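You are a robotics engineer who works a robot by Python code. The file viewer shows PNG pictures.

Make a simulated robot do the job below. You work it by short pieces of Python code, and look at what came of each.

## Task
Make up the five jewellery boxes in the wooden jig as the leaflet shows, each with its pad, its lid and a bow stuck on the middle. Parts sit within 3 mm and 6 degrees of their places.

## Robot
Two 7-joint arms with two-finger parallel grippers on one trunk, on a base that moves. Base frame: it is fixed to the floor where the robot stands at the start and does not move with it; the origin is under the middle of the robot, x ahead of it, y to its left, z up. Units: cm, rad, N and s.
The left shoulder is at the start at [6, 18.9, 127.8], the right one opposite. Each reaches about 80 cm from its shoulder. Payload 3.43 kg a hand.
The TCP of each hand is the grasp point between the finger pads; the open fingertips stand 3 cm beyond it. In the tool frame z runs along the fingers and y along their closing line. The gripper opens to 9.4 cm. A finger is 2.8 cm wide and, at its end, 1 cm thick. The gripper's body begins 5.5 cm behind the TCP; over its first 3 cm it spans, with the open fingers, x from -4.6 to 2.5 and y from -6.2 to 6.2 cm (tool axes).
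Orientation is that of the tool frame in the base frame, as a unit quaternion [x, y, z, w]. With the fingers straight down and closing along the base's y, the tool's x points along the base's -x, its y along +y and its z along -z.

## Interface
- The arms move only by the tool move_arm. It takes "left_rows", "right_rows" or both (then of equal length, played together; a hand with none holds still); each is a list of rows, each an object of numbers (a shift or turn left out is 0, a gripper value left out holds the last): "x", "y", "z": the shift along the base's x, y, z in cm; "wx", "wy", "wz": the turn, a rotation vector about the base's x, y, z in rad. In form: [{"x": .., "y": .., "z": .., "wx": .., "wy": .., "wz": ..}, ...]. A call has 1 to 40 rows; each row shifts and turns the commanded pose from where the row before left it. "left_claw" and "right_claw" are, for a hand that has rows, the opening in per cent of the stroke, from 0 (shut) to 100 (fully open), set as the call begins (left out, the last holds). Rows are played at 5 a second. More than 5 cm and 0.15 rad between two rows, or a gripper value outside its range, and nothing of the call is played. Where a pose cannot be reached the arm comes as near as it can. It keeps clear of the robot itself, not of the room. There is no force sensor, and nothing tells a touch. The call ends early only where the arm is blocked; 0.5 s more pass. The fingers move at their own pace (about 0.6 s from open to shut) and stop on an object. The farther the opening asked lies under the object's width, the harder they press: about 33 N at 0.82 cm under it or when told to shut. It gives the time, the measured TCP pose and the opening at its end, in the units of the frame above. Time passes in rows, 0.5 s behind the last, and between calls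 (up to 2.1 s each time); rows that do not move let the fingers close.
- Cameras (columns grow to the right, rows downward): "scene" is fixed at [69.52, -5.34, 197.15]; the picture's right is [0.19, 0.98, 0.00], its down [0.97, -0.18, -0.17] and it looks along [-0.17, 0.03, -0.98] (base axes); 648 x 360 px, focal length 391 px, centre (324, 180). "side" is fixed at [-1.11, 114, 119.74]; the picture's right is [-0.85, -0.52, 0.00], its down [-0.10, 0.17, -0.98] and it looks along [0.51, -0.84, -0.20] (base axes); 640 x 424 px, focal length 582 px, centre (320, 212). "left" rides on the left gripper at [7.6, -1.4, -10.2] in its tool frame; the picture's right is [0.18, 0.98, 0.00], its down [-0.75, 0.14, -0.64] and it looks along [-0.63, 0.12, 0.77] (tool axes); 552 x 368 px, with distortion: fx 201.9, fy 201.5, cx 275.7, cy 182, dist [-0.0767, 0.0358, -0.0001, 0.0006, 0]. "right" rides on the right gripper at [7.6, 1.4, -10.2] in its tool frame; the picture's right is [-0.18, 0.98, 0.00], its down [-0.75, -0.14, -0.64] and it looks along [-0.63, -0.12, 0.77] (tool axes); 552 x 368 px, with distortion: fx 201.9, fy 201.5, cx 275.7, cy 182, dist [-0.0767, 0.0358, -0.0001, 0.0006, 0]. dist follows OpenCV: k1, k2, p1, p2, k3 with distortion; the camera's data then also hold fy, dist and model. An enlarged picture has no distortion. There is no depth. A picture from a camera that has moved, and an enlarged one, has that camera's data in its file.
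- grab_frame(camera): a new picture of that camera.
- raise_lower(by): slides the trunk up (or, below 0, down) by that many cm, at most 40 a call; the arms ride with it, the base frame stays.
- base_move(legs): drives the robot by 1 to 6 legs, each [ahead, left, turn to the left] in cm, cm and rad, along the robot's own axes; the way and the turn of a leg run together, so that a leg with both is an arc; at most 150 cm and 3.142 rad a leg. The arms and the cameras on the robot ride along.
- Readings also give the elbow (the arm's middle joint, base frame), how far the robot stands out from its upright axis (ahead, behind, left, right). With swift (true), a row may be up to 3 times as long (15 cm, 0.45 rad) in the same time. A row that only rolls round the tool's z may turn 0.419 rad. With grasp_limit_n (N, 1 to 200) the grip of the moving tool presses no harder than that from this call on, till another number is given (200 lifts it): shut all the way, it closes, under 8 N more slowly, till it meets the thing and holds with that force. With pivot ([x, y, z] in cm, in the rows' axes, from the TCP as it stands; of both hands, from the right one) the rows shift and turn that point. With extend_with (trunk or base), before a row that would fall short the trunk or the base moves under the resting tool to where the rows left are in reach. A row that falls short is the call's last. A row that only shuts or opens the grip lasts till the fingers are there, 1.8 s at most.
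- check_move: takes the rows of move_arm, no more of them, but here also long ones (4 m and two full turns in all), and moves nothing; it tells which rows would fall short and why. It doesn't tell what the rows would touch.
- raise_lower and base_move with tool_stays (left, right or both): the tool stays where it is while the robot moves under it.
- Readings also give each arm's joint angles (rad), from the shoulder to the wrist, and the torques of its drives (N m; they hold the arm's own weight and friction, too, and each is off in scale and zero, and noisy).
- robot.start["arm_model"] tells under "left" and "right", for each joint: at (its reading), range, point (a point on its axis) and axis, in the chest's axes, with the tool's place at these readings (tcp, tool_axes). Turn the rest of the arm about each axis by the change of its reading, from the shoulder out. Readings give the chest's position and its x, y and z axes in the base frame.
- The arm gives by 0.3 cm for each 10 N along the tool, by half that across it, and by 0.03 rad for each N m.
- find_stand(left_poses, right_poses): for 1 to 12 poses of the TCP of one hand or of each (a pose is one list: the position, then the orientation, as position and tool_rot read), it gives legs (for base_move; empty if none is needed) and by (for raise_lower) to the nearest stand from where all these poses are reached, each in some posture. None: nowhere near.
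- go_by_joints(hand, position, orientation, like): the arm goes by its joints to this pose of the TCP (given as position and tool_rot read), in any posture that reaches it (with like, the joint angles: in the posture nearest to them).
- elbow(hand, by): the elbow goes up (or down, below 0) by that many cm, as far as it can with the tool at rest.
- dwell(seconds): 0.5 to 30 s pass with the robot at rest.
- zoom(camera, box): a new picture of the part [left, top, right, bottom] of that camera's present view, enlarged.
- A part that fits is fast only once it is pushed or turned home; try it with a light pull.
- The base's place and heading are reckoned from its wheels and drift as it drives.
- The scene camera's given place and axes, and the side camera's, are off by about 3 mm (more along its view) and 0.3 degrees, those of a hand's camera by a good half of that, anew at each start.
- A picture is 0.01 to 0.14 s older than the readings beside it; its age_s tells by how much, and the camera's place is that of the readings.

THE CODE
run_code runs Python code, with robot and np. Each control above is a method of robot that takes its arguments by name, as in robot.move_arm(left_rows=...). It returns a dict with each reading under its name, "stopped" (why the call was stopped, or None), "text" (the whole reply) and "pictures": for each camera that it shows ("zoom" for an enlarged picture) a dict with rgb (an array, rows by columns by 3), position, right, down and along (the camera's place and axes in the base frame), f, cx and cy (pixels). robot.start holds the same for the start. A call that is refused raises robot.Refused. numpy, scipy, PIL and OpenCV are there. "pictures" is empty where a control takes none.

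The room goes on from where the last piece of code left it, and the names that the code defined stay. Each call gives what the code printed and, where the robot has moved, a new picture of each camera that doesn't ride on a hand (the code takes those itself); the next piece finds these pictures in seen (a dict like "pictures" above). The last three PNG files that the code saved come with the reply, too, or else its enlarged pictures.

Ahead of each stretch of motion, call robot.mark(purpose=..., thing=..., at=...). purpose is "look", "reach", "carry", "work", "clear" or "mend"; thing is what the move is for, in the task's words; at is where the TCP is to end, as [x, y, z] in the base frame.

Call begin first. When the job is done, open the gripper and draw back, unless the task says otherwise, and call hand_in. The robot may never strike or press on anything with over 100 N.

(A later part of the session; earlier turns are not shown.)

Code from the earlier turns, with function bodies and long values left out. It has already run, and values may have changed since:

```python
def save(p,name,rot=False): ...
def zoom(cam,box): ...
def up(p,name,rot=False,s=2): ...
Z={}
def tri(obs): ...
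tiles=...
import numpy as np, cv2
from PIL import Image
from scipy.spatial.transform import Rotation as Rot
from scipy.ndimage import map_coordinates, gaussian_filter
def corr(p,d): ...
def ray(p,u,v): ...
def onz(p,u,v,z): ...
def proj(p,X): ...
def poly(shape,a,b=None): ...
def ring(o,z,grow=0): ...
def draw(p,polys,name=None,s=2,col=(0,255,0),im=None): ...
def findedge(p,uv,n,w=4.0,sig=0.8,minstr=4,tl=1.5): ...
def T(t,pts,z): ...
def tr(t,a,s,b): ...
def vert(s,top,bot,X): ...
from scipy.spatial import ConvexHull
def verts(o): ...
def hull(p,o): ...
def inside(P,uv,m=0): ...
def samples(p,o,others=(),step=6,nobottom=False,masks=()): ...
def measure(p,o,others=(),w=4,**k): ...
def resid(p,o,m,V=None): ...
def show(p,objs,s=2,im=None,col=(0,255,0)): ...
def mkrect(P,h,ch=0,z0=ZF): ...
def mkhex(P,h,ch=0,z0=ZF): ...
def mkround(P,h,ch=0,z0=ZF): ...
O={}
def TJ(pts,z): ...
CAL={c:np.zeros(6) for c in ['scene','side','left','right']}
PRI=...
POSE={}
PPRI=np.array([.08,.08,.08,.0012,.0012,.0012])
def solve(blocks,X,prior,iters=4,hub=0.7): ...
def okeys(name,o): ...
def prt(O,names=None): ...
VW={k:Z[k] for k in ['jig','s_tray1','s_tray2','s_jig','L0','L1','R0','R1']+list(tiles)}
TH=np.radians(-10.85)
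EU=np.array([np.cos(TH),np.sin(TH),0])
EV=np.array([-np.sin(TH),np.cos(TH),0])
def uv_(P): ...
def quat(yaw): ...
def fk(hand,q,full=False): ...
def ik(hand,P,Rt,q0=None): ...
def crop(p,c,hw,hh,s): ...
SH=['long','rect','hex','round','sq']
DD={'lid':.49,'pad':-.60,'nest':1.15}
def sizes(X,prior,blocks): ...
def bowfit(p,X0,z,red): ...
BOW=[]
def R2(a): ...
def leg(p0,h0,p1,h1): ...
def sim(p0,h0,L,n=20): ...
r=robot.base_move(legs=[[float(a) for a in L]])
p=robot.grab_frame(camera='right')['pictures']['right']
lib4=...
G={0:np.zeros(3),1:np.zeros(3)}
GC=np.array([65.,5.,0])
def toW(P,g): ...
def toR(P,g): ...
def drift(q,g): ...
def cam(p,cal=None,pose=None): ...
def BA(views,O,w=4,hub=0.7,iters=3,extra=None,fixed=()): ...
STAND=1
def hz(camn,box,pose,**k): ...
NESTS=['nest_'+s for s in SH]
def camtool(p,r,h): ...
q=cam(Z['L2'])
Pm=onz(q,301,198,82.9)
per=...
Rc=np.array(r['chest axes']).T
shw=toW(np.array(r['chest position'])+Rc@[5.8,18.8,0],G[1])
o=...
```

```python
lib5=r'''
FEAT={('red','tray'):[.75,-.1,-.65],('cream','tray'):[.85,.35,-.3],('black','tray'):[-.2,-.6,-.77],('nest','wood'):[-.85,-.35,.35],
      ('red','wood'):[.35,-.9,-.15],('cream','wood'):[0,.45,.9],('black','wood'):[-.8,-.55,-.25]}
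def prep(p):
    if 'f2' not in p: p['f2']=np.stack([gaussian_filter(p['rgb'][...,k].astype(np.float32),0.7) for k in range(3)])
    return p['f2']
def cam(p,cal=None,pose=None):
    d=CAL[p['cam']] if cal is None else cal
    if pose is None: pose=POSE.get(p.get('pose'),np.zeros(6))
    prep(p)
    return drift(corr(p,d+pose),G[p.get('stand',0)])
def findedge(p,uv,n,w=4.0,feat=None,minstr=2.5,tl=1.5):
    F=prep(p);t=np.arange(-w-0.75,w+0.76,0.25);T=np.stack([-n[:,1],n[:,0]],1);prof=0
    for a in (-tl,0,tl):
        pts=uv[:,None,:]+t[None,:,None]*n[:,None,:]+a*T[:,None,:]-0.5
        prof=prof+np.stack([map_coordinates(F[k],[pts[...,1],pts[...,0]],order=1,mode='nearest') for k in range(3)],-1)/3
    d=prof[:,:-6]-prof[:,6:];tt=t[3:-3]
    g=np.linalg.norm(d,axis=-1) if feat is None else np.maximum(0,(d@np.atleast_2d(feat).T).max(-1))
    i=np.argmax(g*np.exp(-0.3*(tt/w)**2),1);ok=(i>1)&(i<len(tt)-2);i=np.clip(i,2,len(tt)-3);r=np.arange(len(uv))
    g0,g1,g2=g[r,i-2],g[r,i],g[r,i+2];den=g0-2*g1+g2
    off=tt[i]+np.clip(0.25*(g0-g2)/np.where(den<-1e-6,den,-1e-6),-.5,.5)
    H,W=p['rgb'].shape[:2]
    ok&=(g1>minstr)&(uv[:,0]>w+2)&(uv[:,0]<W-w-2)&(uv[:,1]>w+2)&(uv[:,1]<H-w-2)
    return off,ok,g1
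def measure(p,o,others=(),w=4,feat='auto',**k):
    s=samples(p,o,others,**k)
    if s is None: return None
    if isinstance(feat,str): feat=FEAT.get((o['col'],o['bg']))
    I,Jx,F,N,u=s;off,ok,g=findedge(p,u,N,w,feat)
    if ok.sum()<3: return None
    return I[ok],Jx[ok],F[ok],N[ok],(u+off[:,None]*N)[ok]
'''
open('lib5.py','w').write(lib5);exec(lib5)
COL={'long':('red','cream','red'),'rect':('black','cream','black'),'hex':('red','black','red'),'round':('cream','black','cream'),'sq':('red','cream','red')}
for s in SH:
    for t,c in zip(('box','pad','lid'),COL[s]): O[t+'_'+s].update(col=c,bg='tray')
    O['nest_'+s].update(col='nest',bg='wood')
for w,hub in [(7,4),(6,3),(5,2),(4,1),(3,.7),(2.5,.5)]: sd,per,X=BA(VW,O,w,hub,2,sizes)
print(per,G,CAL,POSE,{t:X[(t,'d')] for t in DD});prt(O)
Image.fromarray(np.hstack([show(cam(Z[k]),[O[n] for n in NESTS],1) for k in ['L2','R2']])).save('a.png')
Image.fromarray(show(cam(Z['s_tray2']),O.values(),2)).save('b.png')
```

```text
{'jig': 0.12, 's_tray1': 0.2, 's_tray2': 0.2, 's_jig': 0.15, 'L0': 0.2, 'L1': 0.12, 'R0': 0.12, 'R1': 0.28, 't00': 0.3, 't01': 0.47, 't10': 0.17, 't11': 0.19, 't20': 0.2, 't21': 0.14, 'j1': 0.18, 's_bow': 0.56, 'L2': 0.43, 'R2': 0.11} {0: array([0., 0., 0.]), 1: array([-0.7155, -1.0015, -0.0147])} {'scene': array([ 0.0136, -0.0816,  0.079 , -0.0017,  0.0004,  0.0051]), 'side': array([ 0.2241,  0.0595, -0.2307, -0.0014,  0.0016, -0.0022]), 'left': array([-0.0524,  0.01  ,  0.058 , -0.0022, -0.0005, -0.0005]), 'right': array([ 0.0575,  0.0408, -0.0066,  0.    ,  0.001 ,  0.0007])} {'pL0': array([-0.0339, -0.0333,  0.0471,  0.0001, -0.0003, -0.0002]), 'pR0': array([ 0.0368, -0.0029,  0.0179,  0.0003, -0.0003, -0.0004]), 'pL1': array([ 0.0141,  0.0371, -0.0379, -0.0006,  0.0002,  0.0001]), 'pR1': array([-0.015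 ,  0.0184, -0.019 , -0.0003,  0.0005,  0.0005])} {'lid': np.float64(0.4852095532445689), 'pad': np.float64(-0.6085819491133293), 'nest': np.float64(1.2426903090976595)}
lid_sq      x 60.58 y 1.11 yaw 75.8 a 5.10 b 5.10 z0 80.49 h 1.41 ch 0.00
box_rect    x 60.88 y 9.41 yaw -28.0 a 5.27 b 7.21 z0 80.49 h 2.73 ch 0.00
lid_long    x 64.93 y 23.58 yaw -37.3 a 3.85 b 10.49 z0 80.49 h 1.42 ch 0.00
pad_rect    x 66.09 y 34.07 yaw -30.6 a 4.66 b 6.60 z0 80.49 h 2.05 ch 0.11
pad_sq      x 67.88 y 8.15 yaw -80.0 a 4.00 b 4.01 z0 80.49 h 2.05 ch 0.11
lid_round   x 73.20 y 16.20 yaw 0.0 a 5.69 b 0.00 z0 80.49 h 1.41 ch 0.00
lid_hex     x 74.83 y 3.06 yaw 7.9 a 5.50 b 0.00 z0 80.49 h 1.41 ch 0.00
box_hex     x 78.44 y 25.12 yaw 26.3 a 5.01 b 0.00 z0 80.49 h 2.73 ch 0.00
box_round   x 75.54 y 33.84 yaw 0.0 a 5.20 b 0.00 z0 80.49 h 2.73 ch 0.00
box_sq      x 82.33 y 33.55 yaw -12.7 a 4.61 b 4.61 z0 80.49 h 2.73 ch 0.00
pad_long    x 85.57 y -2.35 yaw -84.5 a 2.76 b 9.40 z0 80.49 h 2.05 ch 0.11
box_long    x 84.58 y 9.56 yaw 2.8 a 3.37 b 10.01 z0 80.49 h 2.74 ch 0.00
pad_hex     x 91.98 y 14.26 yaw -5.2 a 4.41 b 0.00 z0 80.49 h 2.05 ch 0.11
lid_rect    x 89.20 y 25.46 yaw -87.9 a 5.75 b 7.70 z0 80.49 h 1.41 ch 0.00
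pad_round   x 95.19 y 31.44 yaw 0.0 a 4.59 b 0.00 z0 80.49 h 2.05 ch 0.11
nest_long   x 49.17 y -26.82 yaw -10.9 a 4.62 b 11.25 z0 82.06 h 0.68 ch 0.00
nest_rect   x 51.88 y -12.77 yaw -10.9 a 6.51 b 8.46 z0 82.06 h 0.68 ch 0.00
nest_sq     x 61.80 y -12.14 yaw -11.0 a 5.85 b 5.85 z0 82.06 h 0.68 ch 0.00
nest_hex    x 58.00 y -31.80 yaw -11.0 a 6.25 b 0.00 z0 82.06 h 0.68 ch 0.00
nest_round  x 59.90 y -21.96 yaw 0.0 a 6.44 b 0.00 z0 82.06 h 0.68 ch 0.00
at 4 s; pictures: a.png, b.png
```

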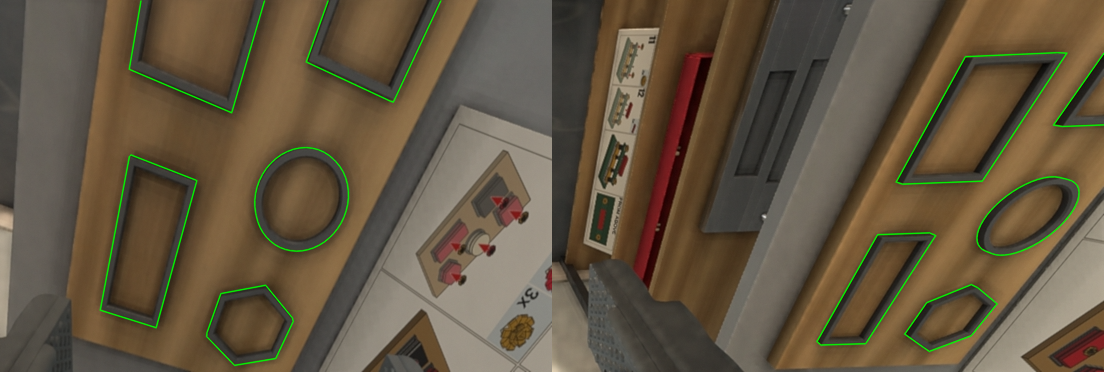

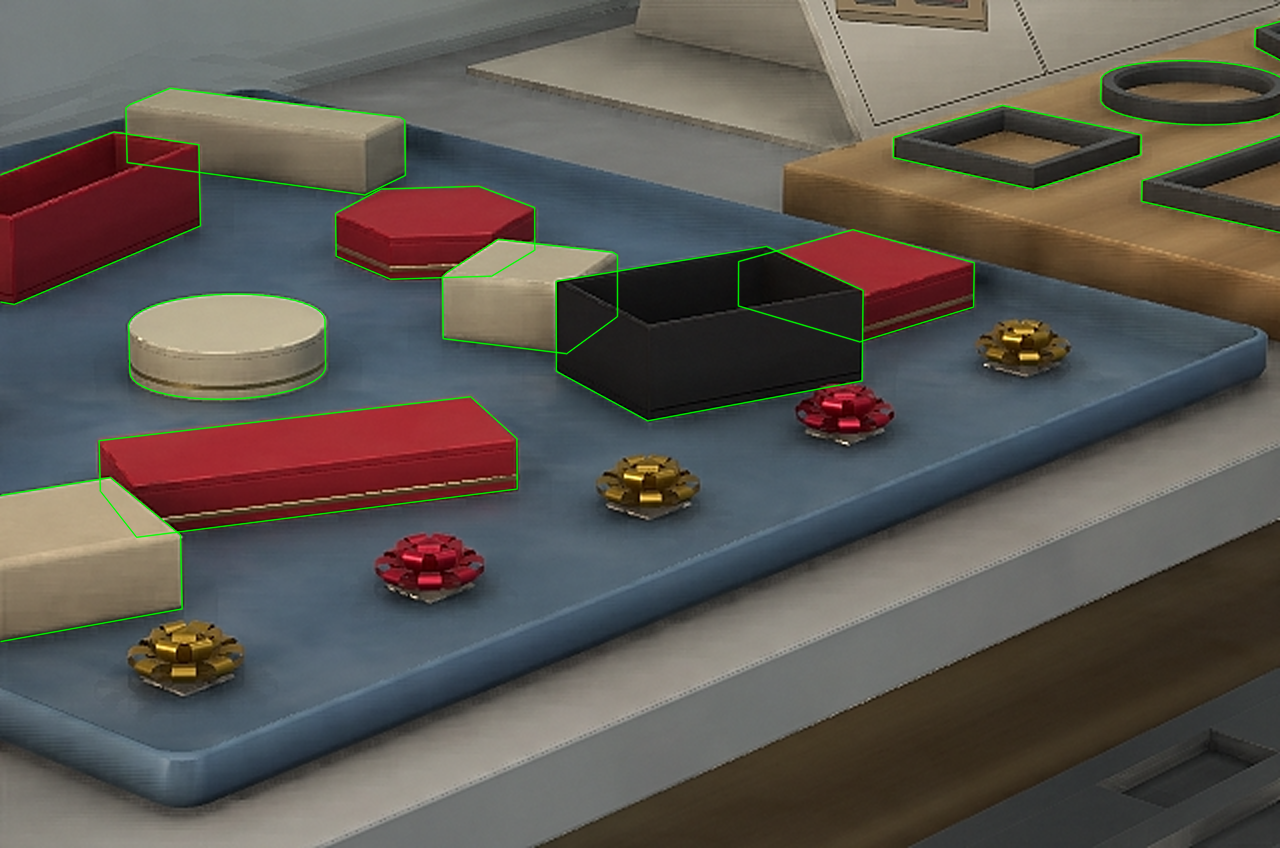

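```python
Z['Lf']=hz('left',[160,100,400,235],'pL1')
pf=Z['Lf']
def incam(p,M):
    q=dict(p);q['position']=M[0];q['right'],q['down'],q['along']=M[1].T;return q
al=np.array([-0.631,0.117,0.767]);al/=np.linalg.norm(al);ri=np.cross(al,[0,0,1.]);ri/=np.linalg.norm(ri);dn=np.cross(al,ri);print(ri,dn,al)
M0=(np.array([7.6,-1.4,-10.25]),np.stack([ri,dn,al],1))
q=corr(incam(pf,M0),CAL['left'])
def fing(gap,w=2.8,t=1.0,zt=3.0,zb=0.5):
    P=[]
    for s in (-1,1):
        y0=s*gap/2;y1=s*(gap/2+t)
        P+= [np.array([[w/2,y0,zb],[w/2,y0,zt],[-w/2,y0,zt],[-w/2,y0,zb]]),np.array([[w/2,y0,zb],[w/2,y0,zt],[w/2,y1,zt],[w/2,y1,zb]])]
    return P
draw(q,fing(9.42),'a.png',2)
# side camera, start pose
Z['sL']['cam']='side';q=cam(Z['sL']);R0=Rot.from_quat(robot.start['left_tool_rot']);t0=np.array([48.25,32.87,108.85])
draw(q,[R0.apply(P)+t0 for P in fing(9.42)],'b.png',2)
```

```text
[ 0.1823  0.9832 -0.    ] [-0.7541  0.1398 -0.6417] [-0.631   0.117   0.7669]
at 4 s; pictures: a.png, b.png
```

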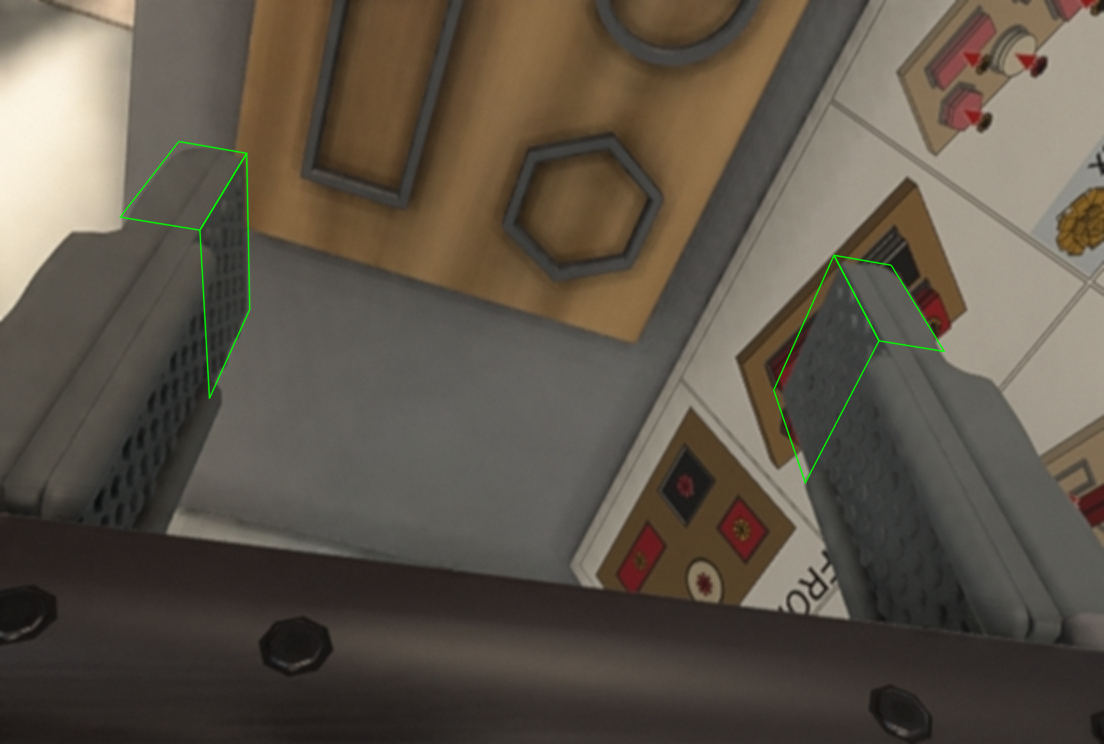

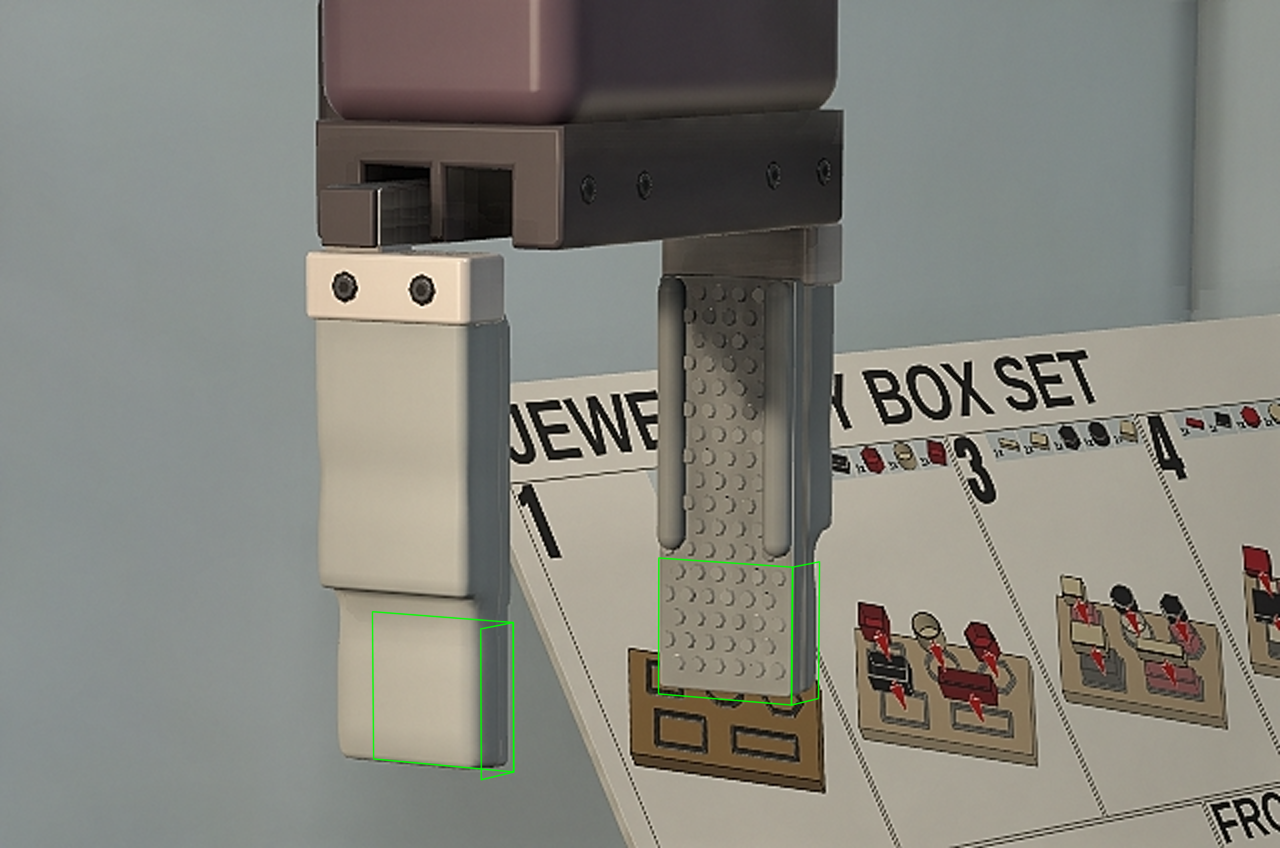

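```python
ZT=O['box_sq']['z0']
for i,(t,u,v) in enumerate([('t00',127,82),('t00',291,81),('t00',456,80),('t01',242,78),('t01',407,77)]):
    X0=onz(cam(Z[t]),u,v,ZT+.55);a,b,rr=bowfit(Z[t],X0,ZT+.55,i%2);BOW[i]=[a,b]
print(np.array(BOW))
print('rim',uv_(onz(cam(Z['t00']),30,200,ZT+1)),uv_(onz(cam(Z['t11']),1172-648,200,ZT+1)),uv_(onz(cam(Z['t21']),900-648,322,ZT+1)))
print(tri([ray(cam(Z['t21']),1213-648,318),ray(cam(Z['s_tray1']),52/2,340/2)]))
def BO(i): return dict(shape='round',x=BOW[i][0],y=BOW[i][1],yaw=0,a=2.85,z0=ZT,h=1.35,col='bow',bg='tray')
def clear(name,phi,gap,gone=()):
    o=O[name];psi=np.radians(phi)+TH;ey=np.array([-np.sin(psi),np.cos(psi)]);ex=np.array([np.cos(psi),np.sin(psi)])
    pts=np.array([np.array([o['x'],o['y']])+ex*a+ey*s*b for s in (-1,1) for a in np.linspace(-1.4,1.4,9) for b in (gap/2,gap/2+1.0)])
    res=[]
    for k,q in list(O.items())+[('bow%d'%i,BO(i)) for i in range(5)]:
        if k==name or k in gone or k.startswith('nest'): continue
        P=ring(q,0)[:,:2].astype(np.float32);d=min(-cv2.pointPolygonTest(P,(float(a),float(b)),True) for a,b in pts)
        if d<1.0: res.append((k,round(d,2)))
    w=np.array([uv_(p) for p in pts]);d=min(w[:,1].min()-9.1,52.0-w[:,1].max(),90.6-w[:,0].max())
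    if d<1: res.append(('rim',round(float(d),2)))
    return res
def options(name):
    o=O[name];y=np.degrees(o['yaw']-TH)
    if o['shape']=='rect':
        L=[(y+90+180*k,o['a'],90) for k in (-2,-1,0,1)]+([(y+180*k,o['b'],0) for k in (-1,0,1)] if o['b']<8 else [])
    elif o['shape']=='hex': L=[(y+90+60*k,o['a'],None) for k in range(-5,2)]
    else: L=[(a,o['a'],None) for a in (-120,-90,-60,-45,-30,0,30)]
    return [l for l in L if -135<l[0]<50]
gone=[]
for t in ('box','pad','lid'):
    for s in SH:
        n=t+'_'+s
        print(n,[(round(ph,1),round(w,1),clear(n,ph,w+1.0,gone)) for ph,w,_ in options(n)])
        gone.append(n)
```

```text
[[53.6612  3.5748]
 [55.1702 11.6439]
 [56.6512 19.7186]
 [58.1595 27.802 ]
 [59.6528 35.8738]]
rim [57.9065  8.7224] [70.8283 50.8833] [90.2816 36.7852]
(array([98.0388, 33.426 , 81.4974]), [np.float64(0.23987939651046228), np.float64(0.23987939651045678)])
box_long [(np.float64(-76.4), np.float64(3.4), [])]
box_rect [(np.float64(-107.1), np.float64(5.3), [('pad_sq', 0.55), ('bow1', 0.53)]), (np.float64(-17.1), np.float64(7.2), [('lid_sq', 0.29)])]
box_hex [(np.float64(-112.8), np.float64(5.0), []), (np.float64(-52.8), np.float64(5.0), []), (np.float64(7.2), np.float64(5.0), [])]
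box_round [(-120, np.float64(5.2), [('box_sq', 0.11)]), (-90, np.float64(5.2), [('box_sq', 0.25)]), (-60, np.float64(5.2), [('box_sq', 0.16)]), (-45, np.float64(5.2), [('box_sq', 0.56), ('rim', 0.66)]), (-30, np.float64(5.2), [('rim', 0.3)]), (0, np.float64(5.2), [('rim', 0.45)]), (30, np.float64(5.2), [('rim', 0.3)])]
box_sq [(np.float64(-91.8), np.float64(4.6), []), (np.float64(-1.8), np.float64(4.6), [('rim', -0.3)])]
pad_long [(np.float64(16.3), np.float64(2.8), [])]
pad_rect [(np.float64(-109.8), np.float64(4.7), []), (np.float64(-19.8), np.float64(6.6), [])]
pad_hex [(np.float64(-84.3), np.float64(4.4), [('rim', -0.87)]), (np.float64(-24.3), np.float64(4.4), [('rim', 0.15)]), (np.float64(35.7), np.float64(4.4), [('rim', -0.34)])]
pad_round [(-120, np.float64(4.6), [('rim', -0.96)]), (-90, np.float64(4.6), [('rim', -0.77)]), (-60, np.float64(4.6), [('lid_rect', 0.43), ('rim', -0.96)]), (-45, np.float64(4.6), [('lid_rect', -0.12), ('rim', -0.65)]), (-30, np.float64(4.6), [('lid_rect', 0.03), ('rim', -0.78)]), (0, np.float64(4.6), [('lid_rect', 0.14), ('rim', -0.59)]), (30, np.float64(4.6), [('rim', -0.78)])]
pad_sq [(np.float64(20.8), np.float64(4.0), []), (np.float64(-69.2), np.float64(4.0), [])]
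lid_long [(np.float64(-116.5), np.float64(3.9), [])]
lid_rect [(np.float64(13.0), np.float64(5.8), []), (np.float64(-77.0), np.float64(7.7), [])]
lid_hex [(np.float64(-131.3), np.float64(5.5), []), (np.float64(-71.3), np.float64(5.5), []), (np.float64(-11.3), np.float64(5.5), []), (np.float64(48.7), np.float64(5.5), [])]
lid_round [(-120, np.float64(5.7), []), (-90, np.float64(5.7), []), (-60, np.float64(5.7), []), (-45, np.float64(5.7), []), (-30, np.float64(5.7), []), (0, np.float64(5.7), []), (30, np.float64(5.7), [])]
lid_sq [(np.float64(-3.4), np.float64(5.1), [('rim', -0.73)]), (np.float64(-93.4), np.float64(5.1), [])]
at 4 s; pictures: none, as the robot has not moved
```

```python
Z['w1']=zoom('scene',[40,290,200,360]);Z['w1']['cam']='scene';up(Z['w1'],'a.png')
Z['w2']=zoom('side',[100,240,206,310]);Z['w2']['cam']='side';up(Z['w2'],'b.png')
Image.fromarray(robot.start['pictures']['side']['rgb']).crop((340,0,480,260)).resize((560,1040),Image.LANCZOS).save('c.png')
```

```text
at 4 s; pictures: a.png, b.png, c.png
```

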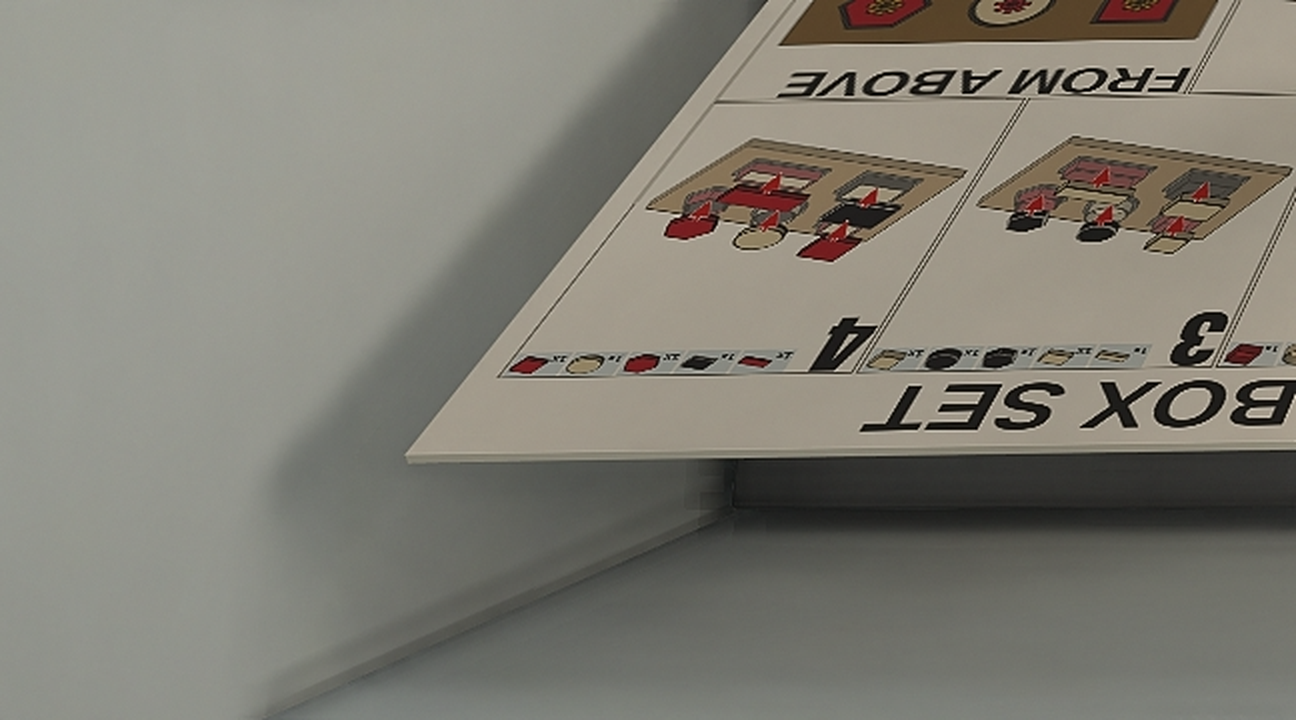

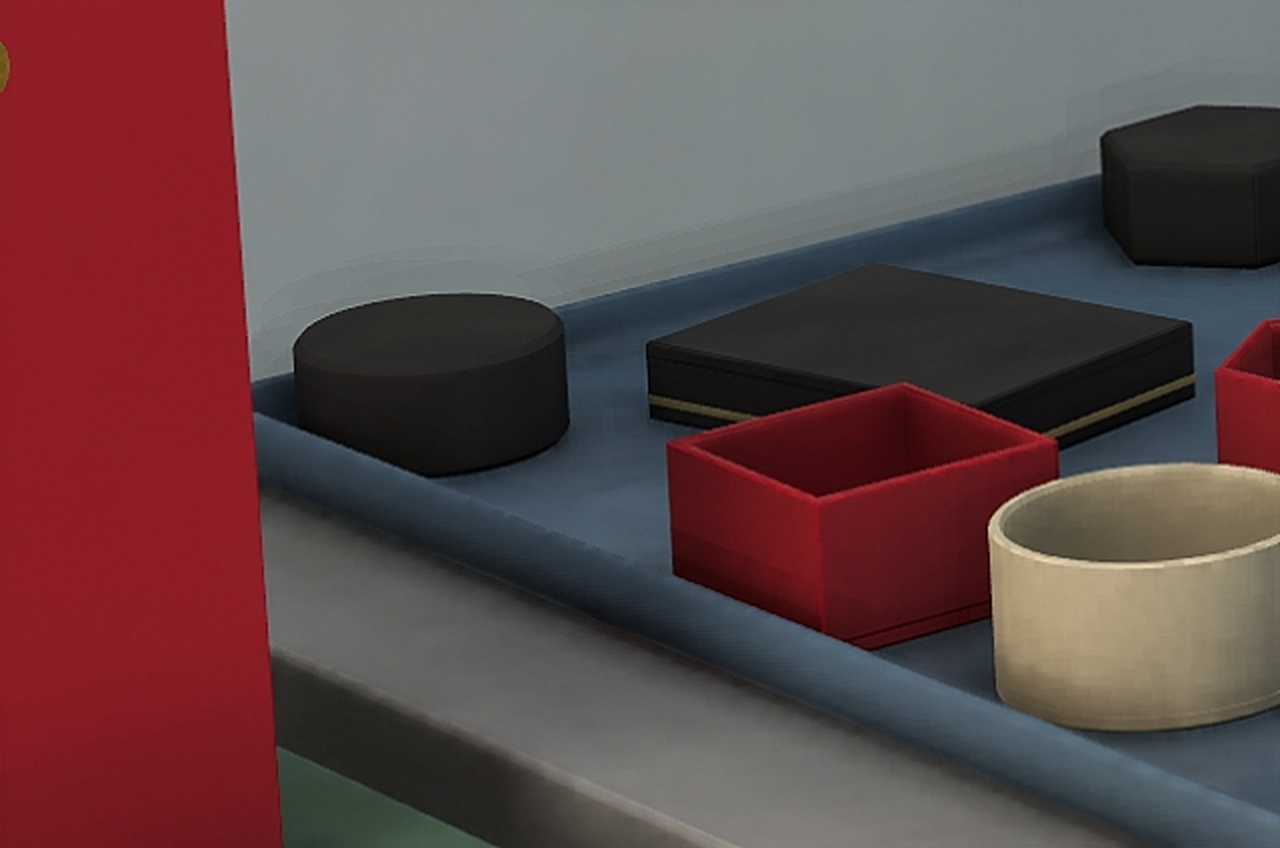

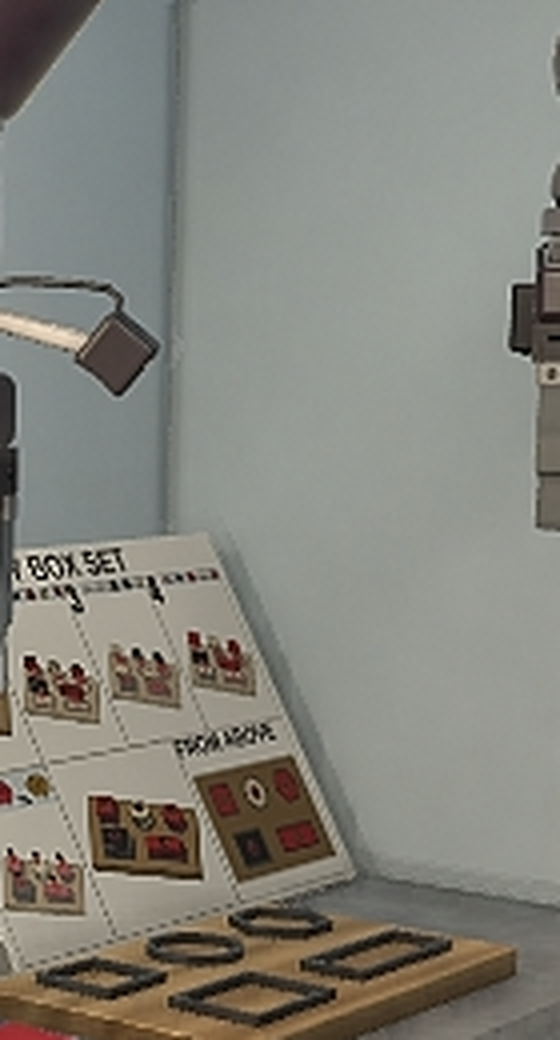

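```python
S0=dict(robot.start['pictures']['side']);S0['cam']='side';S0=cam(S0)
q=cam(Z['w1'])
def line2(p,u,v):
    o,d=ray(p,u,v);return uv_(o),uv_(d)
o1,d1=line2(q,290/2,708/2);o2,d2=line2(S0,340+170/4,520/4)
t=np.linalg.solve(np.c_[d1,-d2],o2-o1);print('corner',o1+t[0]*d1,'table corner',uv_(onz(q,733/2,507/2,80.1)))
# rim top
o,d=ray(cam(Z['w2']),800/2,240/2);t=(90.4-o@EU)/(d@EU);print('rim z',o+t*d,ZT)
o,d=ray(cam(Z['w2']),400/2,467/2);t=(51.0-o@EV)/(d@EV);print('rim z',o+t*d)
lib6=r'''
RD=Rot.from_quat([0,1,0,0])
def Rphi(phi): return Rot.from_euler('z',np.radians(phi)+TH)*RD
def phiof(R):
    x=R.apply([-1,0,0]);return np.degrees(np.arctan2(x[1],x[0])-TH)
class St: pass
cur=St();LOG=[]
def readpose(r):
    g=G[STAND];return toW(r['left_position'],g),Rot.from_euler('z',g[2])*Rot.from_quat(r['left_tool_rot'])
def torows(Ps,Rs,P0=None,R0=None):
    g=G[STAND];Q=Rot.from_euler('z',-g[2]);P=cur.P if P0 is None else P0;R=cur.R if R0 is None else R0;rows=[]
    for p,q in zip(Ps,Rs):
        d=Q.apply(p-P);w=Q.apply((q*R.inv()).as_rotvec());P,R=p,q
        rows.append(dict(x=float(d[0]),y=float(d[1]),z=float(d[2]),wx=float(w[0]),wy=float(w[1]),wz=float(w[2])))
    return rows
def play(Ps,Rs,claw=None,lim=None,tag=''):
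    rows=torows(Ps,Rs);kw={}
    if claw is not None: kw['left_claw']=float(np.clip(claw/9.42*100,0,100))
    if lim is not None: kw['grasp_limit_n']=lim
    r=robot.move_arm(left_rows=rows,**kw);cur.P=np.array(Ps[-1]);cur.R=Rs[-1];cur.r=r
    P,R=readpose(r);LOG.append((tag,cur.P.copy(),cur.R,P,R,r))
    extra={k:r[k] for k in r if k not in KNOWN}
    print('%s t=%.1f rows %d read-aim %s rot %s gap %.2f trunk %.1f'%(tag,r['t'],len(rows),np.round(P-cur.P,2),np.round((R*cur.R.inv()).as_rotvec(),4),r['left_finger_gap'],r['chest position'][2]),r['stopped'] or '',extra or '')
    return r
def path(P1,R1,zc=None,vmax=4.4,acc=1.5,wmax=.135,rad=3.0,hold=0,via=(),P0=None,R0=None,rise=1.2,dphi=None):
    """rise to height zc, across, and down, with rounded corners; the turn runs on the way"""
    P0=cur.P if P0 is None else P0;R0=cur.R if R0 is None else R0;P1=np.array(P1,float)
    W=[P0]
    if zc is not None and zc>P0[2]+.05: W.append(np.r_[P0[:2],zc])
    W+=[np.array(v,float) for v in via]
    if zc is not None and zc>P1[2]+.05: W.append(np.r_[P1[:2],zc])
    W.append(P1);D=[W[0]]
    for i in range(1,len(W)-1):
        a=W[i]-W[i-1];b=W[i+1]-W[i];la,lb=np.linalg.norm(a),np.linalg.norm(b)
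        va=abs(a[2])>.95*la;vb=abs(b[2])>.95*lb
        ra=min(rad,max(la-rise,.3*la)) if va else min(2.5*rad,.45*la);rb=min(rad,max(lb-.5,.3*lb)) if vb else min(2.5*rad,.45*lb)
        s=W[i]-a/la*ra;e=W[i]+b/lb*rb
        D+=list(np.linspace(D[-1],s,60)[1:]);t=np.linspace(0,1,60)[1:,None];D+=list((1-t)**2*s+2*t*(1-t)*W[i]+t**2*e)
    D+=list(np.linspace(D[-1],P1,60)[1:]);D=np.array(D)
    ds=np.linalg.norm(np.diff(D,axis=0),axis=1);hs=np.r_[0,np.cumsum(np.linalg.norm(np.diff(D[:,:2],axis=0),axis=1))]
    rv=(R1*R0.inv()).as_rotvec();ang=np.linalg.norm(rv)
    f=hs/hs[-1] if hs[-1]>2 else np.r_[0,np.cumsum(ds)]/max(ds.sum(),1e-9)
    de=np.maximum(ds,np.diff(f)*ang*vmax/wmax)+1e-9;s=np.r_[0,np.cumsum(de)];L=s[-1]
    v=min(vmax,np.sqrt(L*acc));Tt=L/v+v/acc;n=int(np.ceil(Tt));tt=np.arange(1,n+1)*Tt/n;ta=v/acc
    sk=np.where(tt<ta,acc*tt**2/2,np.where(tt>Tt-ta,L-acc*(Tt-tt)**2/2,v*(tt-ta/2)));sk[-1]=L
    Ps=[np.array([np.interp(x,s,D[:,k]) for k in range(3)]) for x in sk];Rs=[Rot.from_rotvec(rv*np.interp(x,s,f))*R0 for x in sk]
    Ps[-1]=P1;Rs[-1]=R1
    return [P0]*hold+Ps,[R0]*hold+Rs
'''
open('lib6.py','w').write(lib6);exec(lib6)
KNOWN=set(r.keys())-{'cut short'}
cur.P,cur.R=readpose(r);cur.r=r;print(cur.P,phiof(cur.R),cur.R.apply([0,0,1]))
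o=O['box_long'];P1=np.array([o['x'],o['y'],ZT+2.73+1.0+3]);Ps,Rs=path(P1,Rphi(-76.4),P0=cur.P-[0,0,7.5],via=[[*(0.25*cur.P[:2]+0.75*P1[:2]),91]])
print(np.array(Ps))
```

```text
corner [ 93.9103 -48.9686] table corner [ 93.0316 -47.2587]
rim z [96.1777 21.5599 81.555 ] 80.48550812554289
rim z [93.0347 34.0968 81.0562]
[ 54.4702 -22.1404 108.82  ] -81.44878051942638 [ 0.  0. -1.]
[[ 54.9199 -21.667  101.1145]
 [ 56.2692 -20.2466 100.498 ]
 [ 58.518  -17.8792  99.4705]
 [ 61.2775 -14.9743  98.2096]
 [ 64.0392 -12.067   96.9477]
 [ 66.8009  -9.1596  95.6858]
 [ 69.5626  -6.2523  94.4239]
 [ 72.3243  -3.345   93.1619]
 [ 75.083   -0.4409  91.8861]
 [ 77.8349   2.456   90.5799]
 [ 80.5746   5.3402  89.2313]
 [ 82.8024   7.6854  88.1114]
 [ 84.139    9.0926  87.4395]
 [ 84.5846   9.5616  87.2155]]
at 4 s; pictures: none, as the robot has not moved
```

```python
C0=dict(robot.start['pictures']['scene']);C0['cam']='scene';C0=cam(C0)
LF=[tri([ray(C0,*a),ray(S0,*b)])[0] for a,b in [((292,254),(345,243)),((148,255),(429,219)),((282,325),(302.5,139)),((91,328),(393,134))]]
print([(np.round(uv_(p),1),round(p[2],1)) for p in LF])
LH=ConvexHull(np.array(LF+[onz(C0,291,323,80.2),onz(C0,291,323,80.2)-42*EV,LF[2]+EU,LF[3]+EU]))
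HP=np.array([[x,y,z] for x in (-4.6,2.5) for y in (-6.2,6.2) for z in (-5.5,-12)]+[[x,y,3] for x in (-5.3,5.3) for y in (-4.5,4.5)]+[[10,y,z] for y in (-3.5,1) for z in (-8.5,-12)])
def leafgap(Ps,Rs):
    return min((((R.apply(HP)+P)@LH.equations[:,:3].T+LH.equations[:,3]).max(1)).min() for P,R in zip(Ps,Rs))
print('leaflet gap',leafgap(Ps,Rs))
robot.mark(purpose='reach',thing='long red box',at=[float(a) for a in toR([o['x'],o['y'],ZT+4.25],G[1])])
r=robot.raise_lower(by=-7.5);print(r['text'])
Z['L3']=hz('left',[170,0,400,170],'pL3',objs=NESTS,masks=[[(0,250),(90,250),(90,368),(0,368)]]);Z['R3']=hz('right',[402,40,552,200],'pR3',objs=NESTS)
Image.fromarray(np.hstack([show(cam(Z[k]),[O[n] for n in NESTS],1) for k in ['L3','R3']])).save('a.png')
P,R=readpose(r);print(P-cur.P,camtool(Z['L3'],r,'left'))
cur.P=(P+cur.P-[0,0,7.5])/2;cur.R=R;cur.r=r
```

```text
[(array([70.8, -1.6]), np.float64(81.1)), (array([ 71.1, -43.6]), np.float64(80.8)), (array([85.7, -1.5]), np.float64(107.3)), (array([ 86.3, -43.8]), np.float64(106.4))]
leaflet gap 4.028287507603782
t: 5.9
left_position: [55.72, -21.23, 101.58]
left_tool_rot: [0.716, 0.698, -0.001, 0.0]
left_finger_gap: 9.42
left_joint angles: [0.319, 0.684, 0.168, 1.587, 0.0, 0.703, -0.321]
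left_joint torques: [-1.25, -11.63, -7.25, -3.18, 0.0, -0.18, 0.23]
left_elbow: [49.81, -2.0, 140.34]
right_position: [11.38, -4.78, 106.99]
right_tool_rot: [0.716, 0.698, 0.0, -0.001]
right_finger_gap: 9.41
right_joint angles: [-0.258, 0.101, 0.312, 2.203, -0.002, 0.525, 0.258]
right_joint torques: [0.14, -7.08, -5.89, -3.49, 0.0, -0.09, -0.03]
right_elbow: [7.67, 11.91, 149.26]
trunk travel left (down, up): [-77.5, 21.5]
robot x, y, heading: [24.24, 27.87, -1.595]
stands out: [53.4, 24.5, 39.1, 26.8]
chest position: [24.03, 27.61, 120.16]
chest axes: [[-0.0258, -0.9997, -0.0013], [0.9997, -0.0258, -0.0006], [0.0005, -0.0013, 1.0]]
[ 0.1507  0.0478 -7.24  ] (array([ 7.7188, -1.5613, -9.9989]), array([-0.6282,  0.1174,  0.7691]), array([ 0.1833,  0.9831, -0.0004]))
at 6 s; pictures: scene, side, a.png
```

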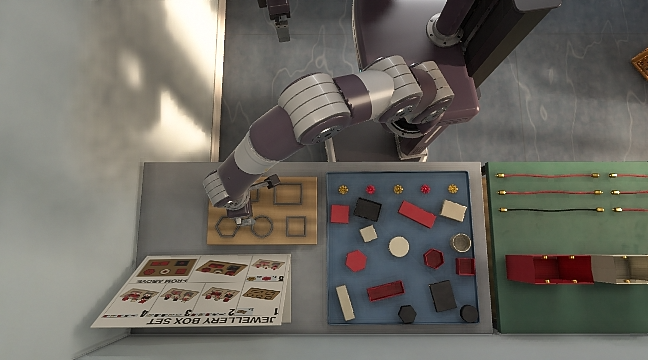

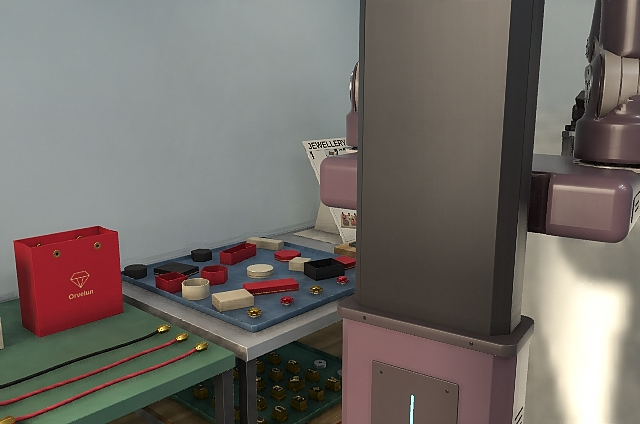

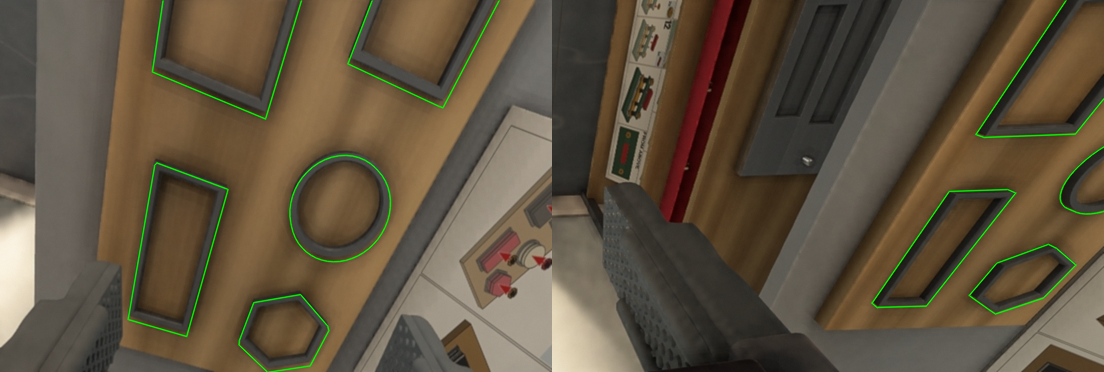

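```python
Z['L3']['masks']=[[(0,290),(95,255),(128,260),(128,368),(0,368)],[(395,310),(470,310),(480,368),(385,368)]]
VW['L3']=Z['L3'];VW['R3']=Z['R3']
for w,hub in [(4,1.5),(3,.7),(2.5,.5)]: sd,per,X=BA(VW,O,w,hub,2,sizes)
print(per,G,POSE['pL1'],POSE['pL3'])
MT=np.array([7.6,-1.42,-10.25]);MR=M0[1]
def toolpose(p,pose=True):
    """tool pose in the true frame from a hand picture's place (with its fitted correction)"""
    d=POSE.get(p.get('pose'),np.zeros(6)) if pose else np.zeros(6)
    q=drift(corr(p,d),G[p['stand']]);Rc=np.stack([q['right'],q['down'],q['along']],1);R=Rot.from_matrix(Rc@MR.T)
    return q['position']-R.apply(MT),R
P,R=toolpose(Z['L3']);print(P,phiof(R),R.apply([0,0,1]),cur.P,readpose(r)[1].apply([0,0,1]))
cur.P=P;cur.R=R
ZT=O['box_sq']['z0'];o=O['box_long'];ph=np.degrees(o['yaw']-TH)-90
P1=np.array([o['x'],o['y'],ZT+2.73+1.0+3]);Ps,Rs=path(P1,Rphi(ph),via=[[*(0.2*cur.P[:2]+0.8*P1[:2]),91.5]])
print(leafgap(Ps,Rs),robot.check_move(left_rows=torows(Ps,Rs))['text'])
r=play(Ps,Rs,claw=o['a']+1.4,tag='hover box_long')
p=robot.grab_frame(camera='left')['pictures']['left'];up(p,'a.png')
Z['L4']=hz('left',[150,20,420,215],'pL4');print(toolpose(Z['L4'])[0]-cur.P,camtool(Z['L4'],r,'left'))
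Image.fromarray(show(cam(Z['L4']),O.values(),2)).save('b.png')
```

```text
{'jig': 0.14, 's_tray1': 0.2, 's_tray2': 0.19, 's_jig': 0.17, 'L0': 0.2, 'L1': 0.15, 'R0': 0.14, 'R1': 0.28, 't00': 0.28, 't01': 0.52, 't10': 0.16, 't11': 0.18, 't20': 0.19, 't21': 0.15, 'j1': 0.22, 's_bow': 0.55, 'L2': 0.42, 'R2': 0.11, 'L3': 1.17, 'R3': 0.1} {0: array([0., 0., 0.]), 1: array([-0.7013, -0.9953, -0.0153])} [-0.0004 -0.0098  0.0284 -0.0005  0.0001 -0.    ] [ 0.0432  0.0941 -0.1453 -0.001   0.      0.0005]
[ 54.5301 -21.9032 101.4822] -81.45157073940943 [-0.001   0.0011 -1.    ] [ 54.5456 -22.1165 101.45  ] [-0.0015 -0.0014 -1.    ]
4.201847484245121 every row is in reach
hover box_long t=9.6 rows 14 read-aim [ 0.07 -0.16  0.  ] rot [-0.0029  0.0028 -0.0001] gap 4.73 trunk 120.2  {"left joints allow a turn about the tool's z of": [1.745, -4.189]}
[ 0.0836 -0.1147 -0.1212] (array([  7.6472,  -1.434 , -10.1168]), array([-0.6315,  0.1198,  0.7661]), array([ 0.1852,  0.9828, -0.001 ]))
at 10 s; pictures: scene, side, a.png, b.png
```

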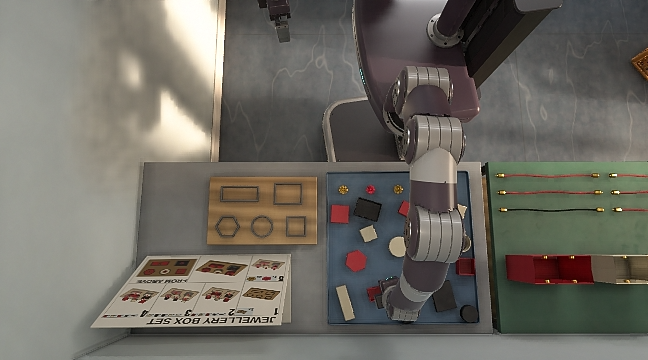

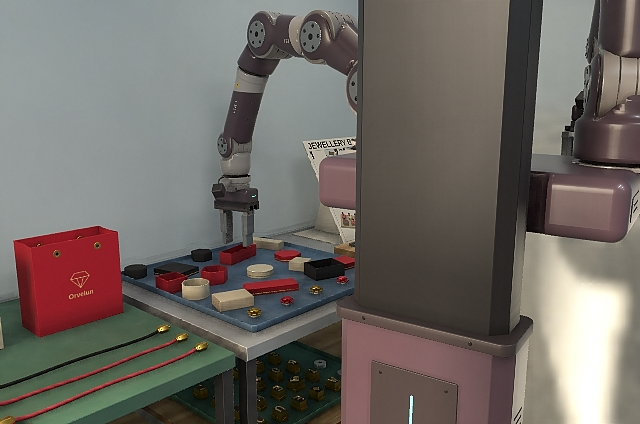

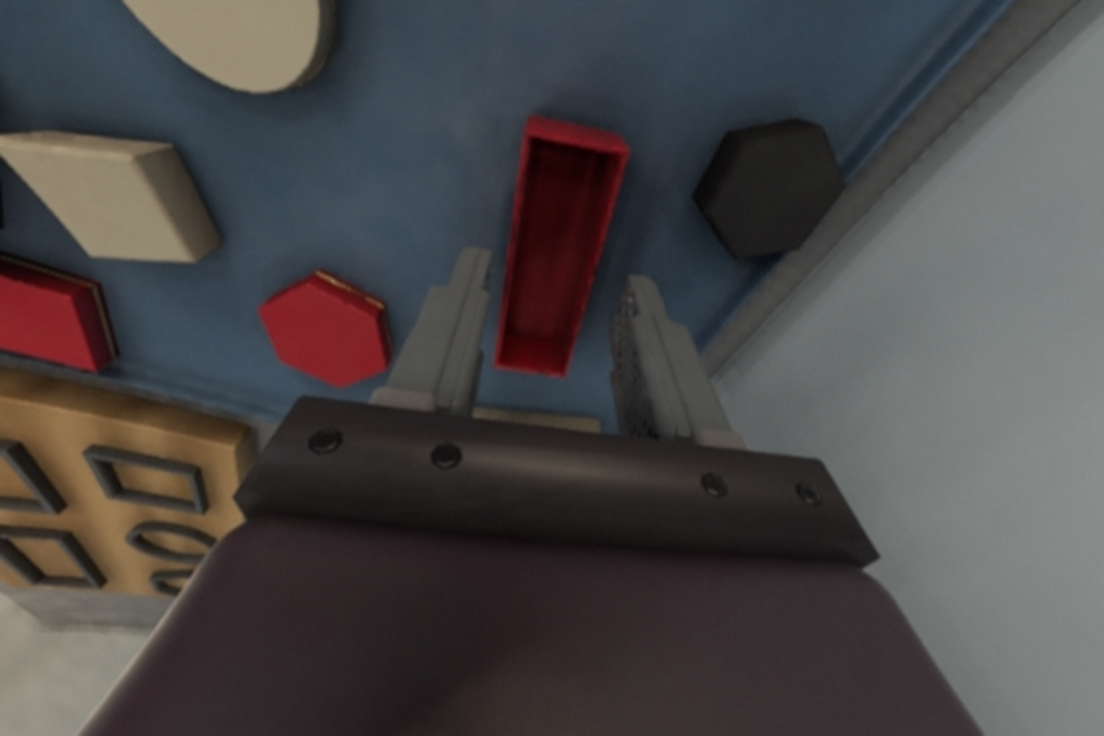

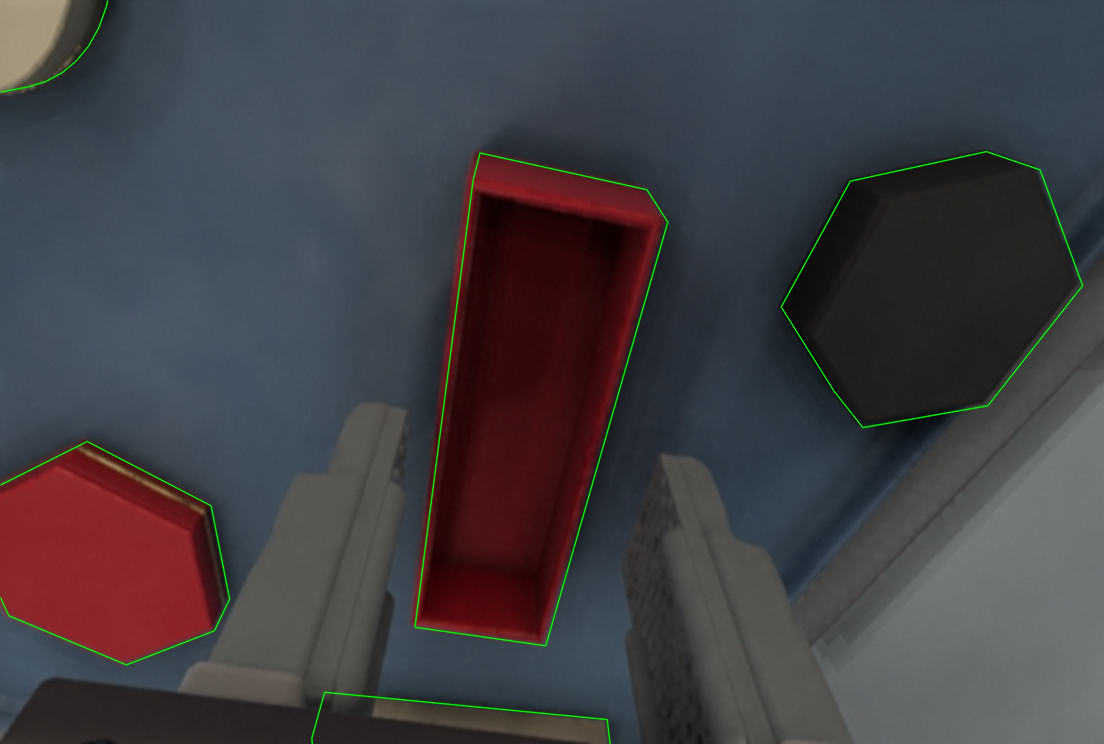

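```python
POSE['pL3']*=0
q=cam(Z['L3']);im=show(q,[O[n] for n in NESTS],4)
for n in NESTS:
    m=measure(q,O[n],[O[k] for k in NESTS],w=4)
    if m is not None:
        for u in m[4]: cv2.circle(im,(int(u[0]*4),int(u[1]*4)),2,(255,0,0),-1)
Image.fromarray(im[500:1400,450:1700]).save('a.png')
q=cam(Z['j1']);im=show(q,[O[n] for n in NESTS],4)
for n in NESTS:
    m=measure(q,O[n],[O[k] for k in NESTS],w=4)
    if m is not None:
        for u in m[4]: cv2.circle(im,(int(u[0]*4),int(u[1]*4)),2,(255,0,0),-1)
Image.fromarray(im[800:1440,900:2500]).save('b.png')
```

```text
at 10 s; pictures: a.png, b.png
```

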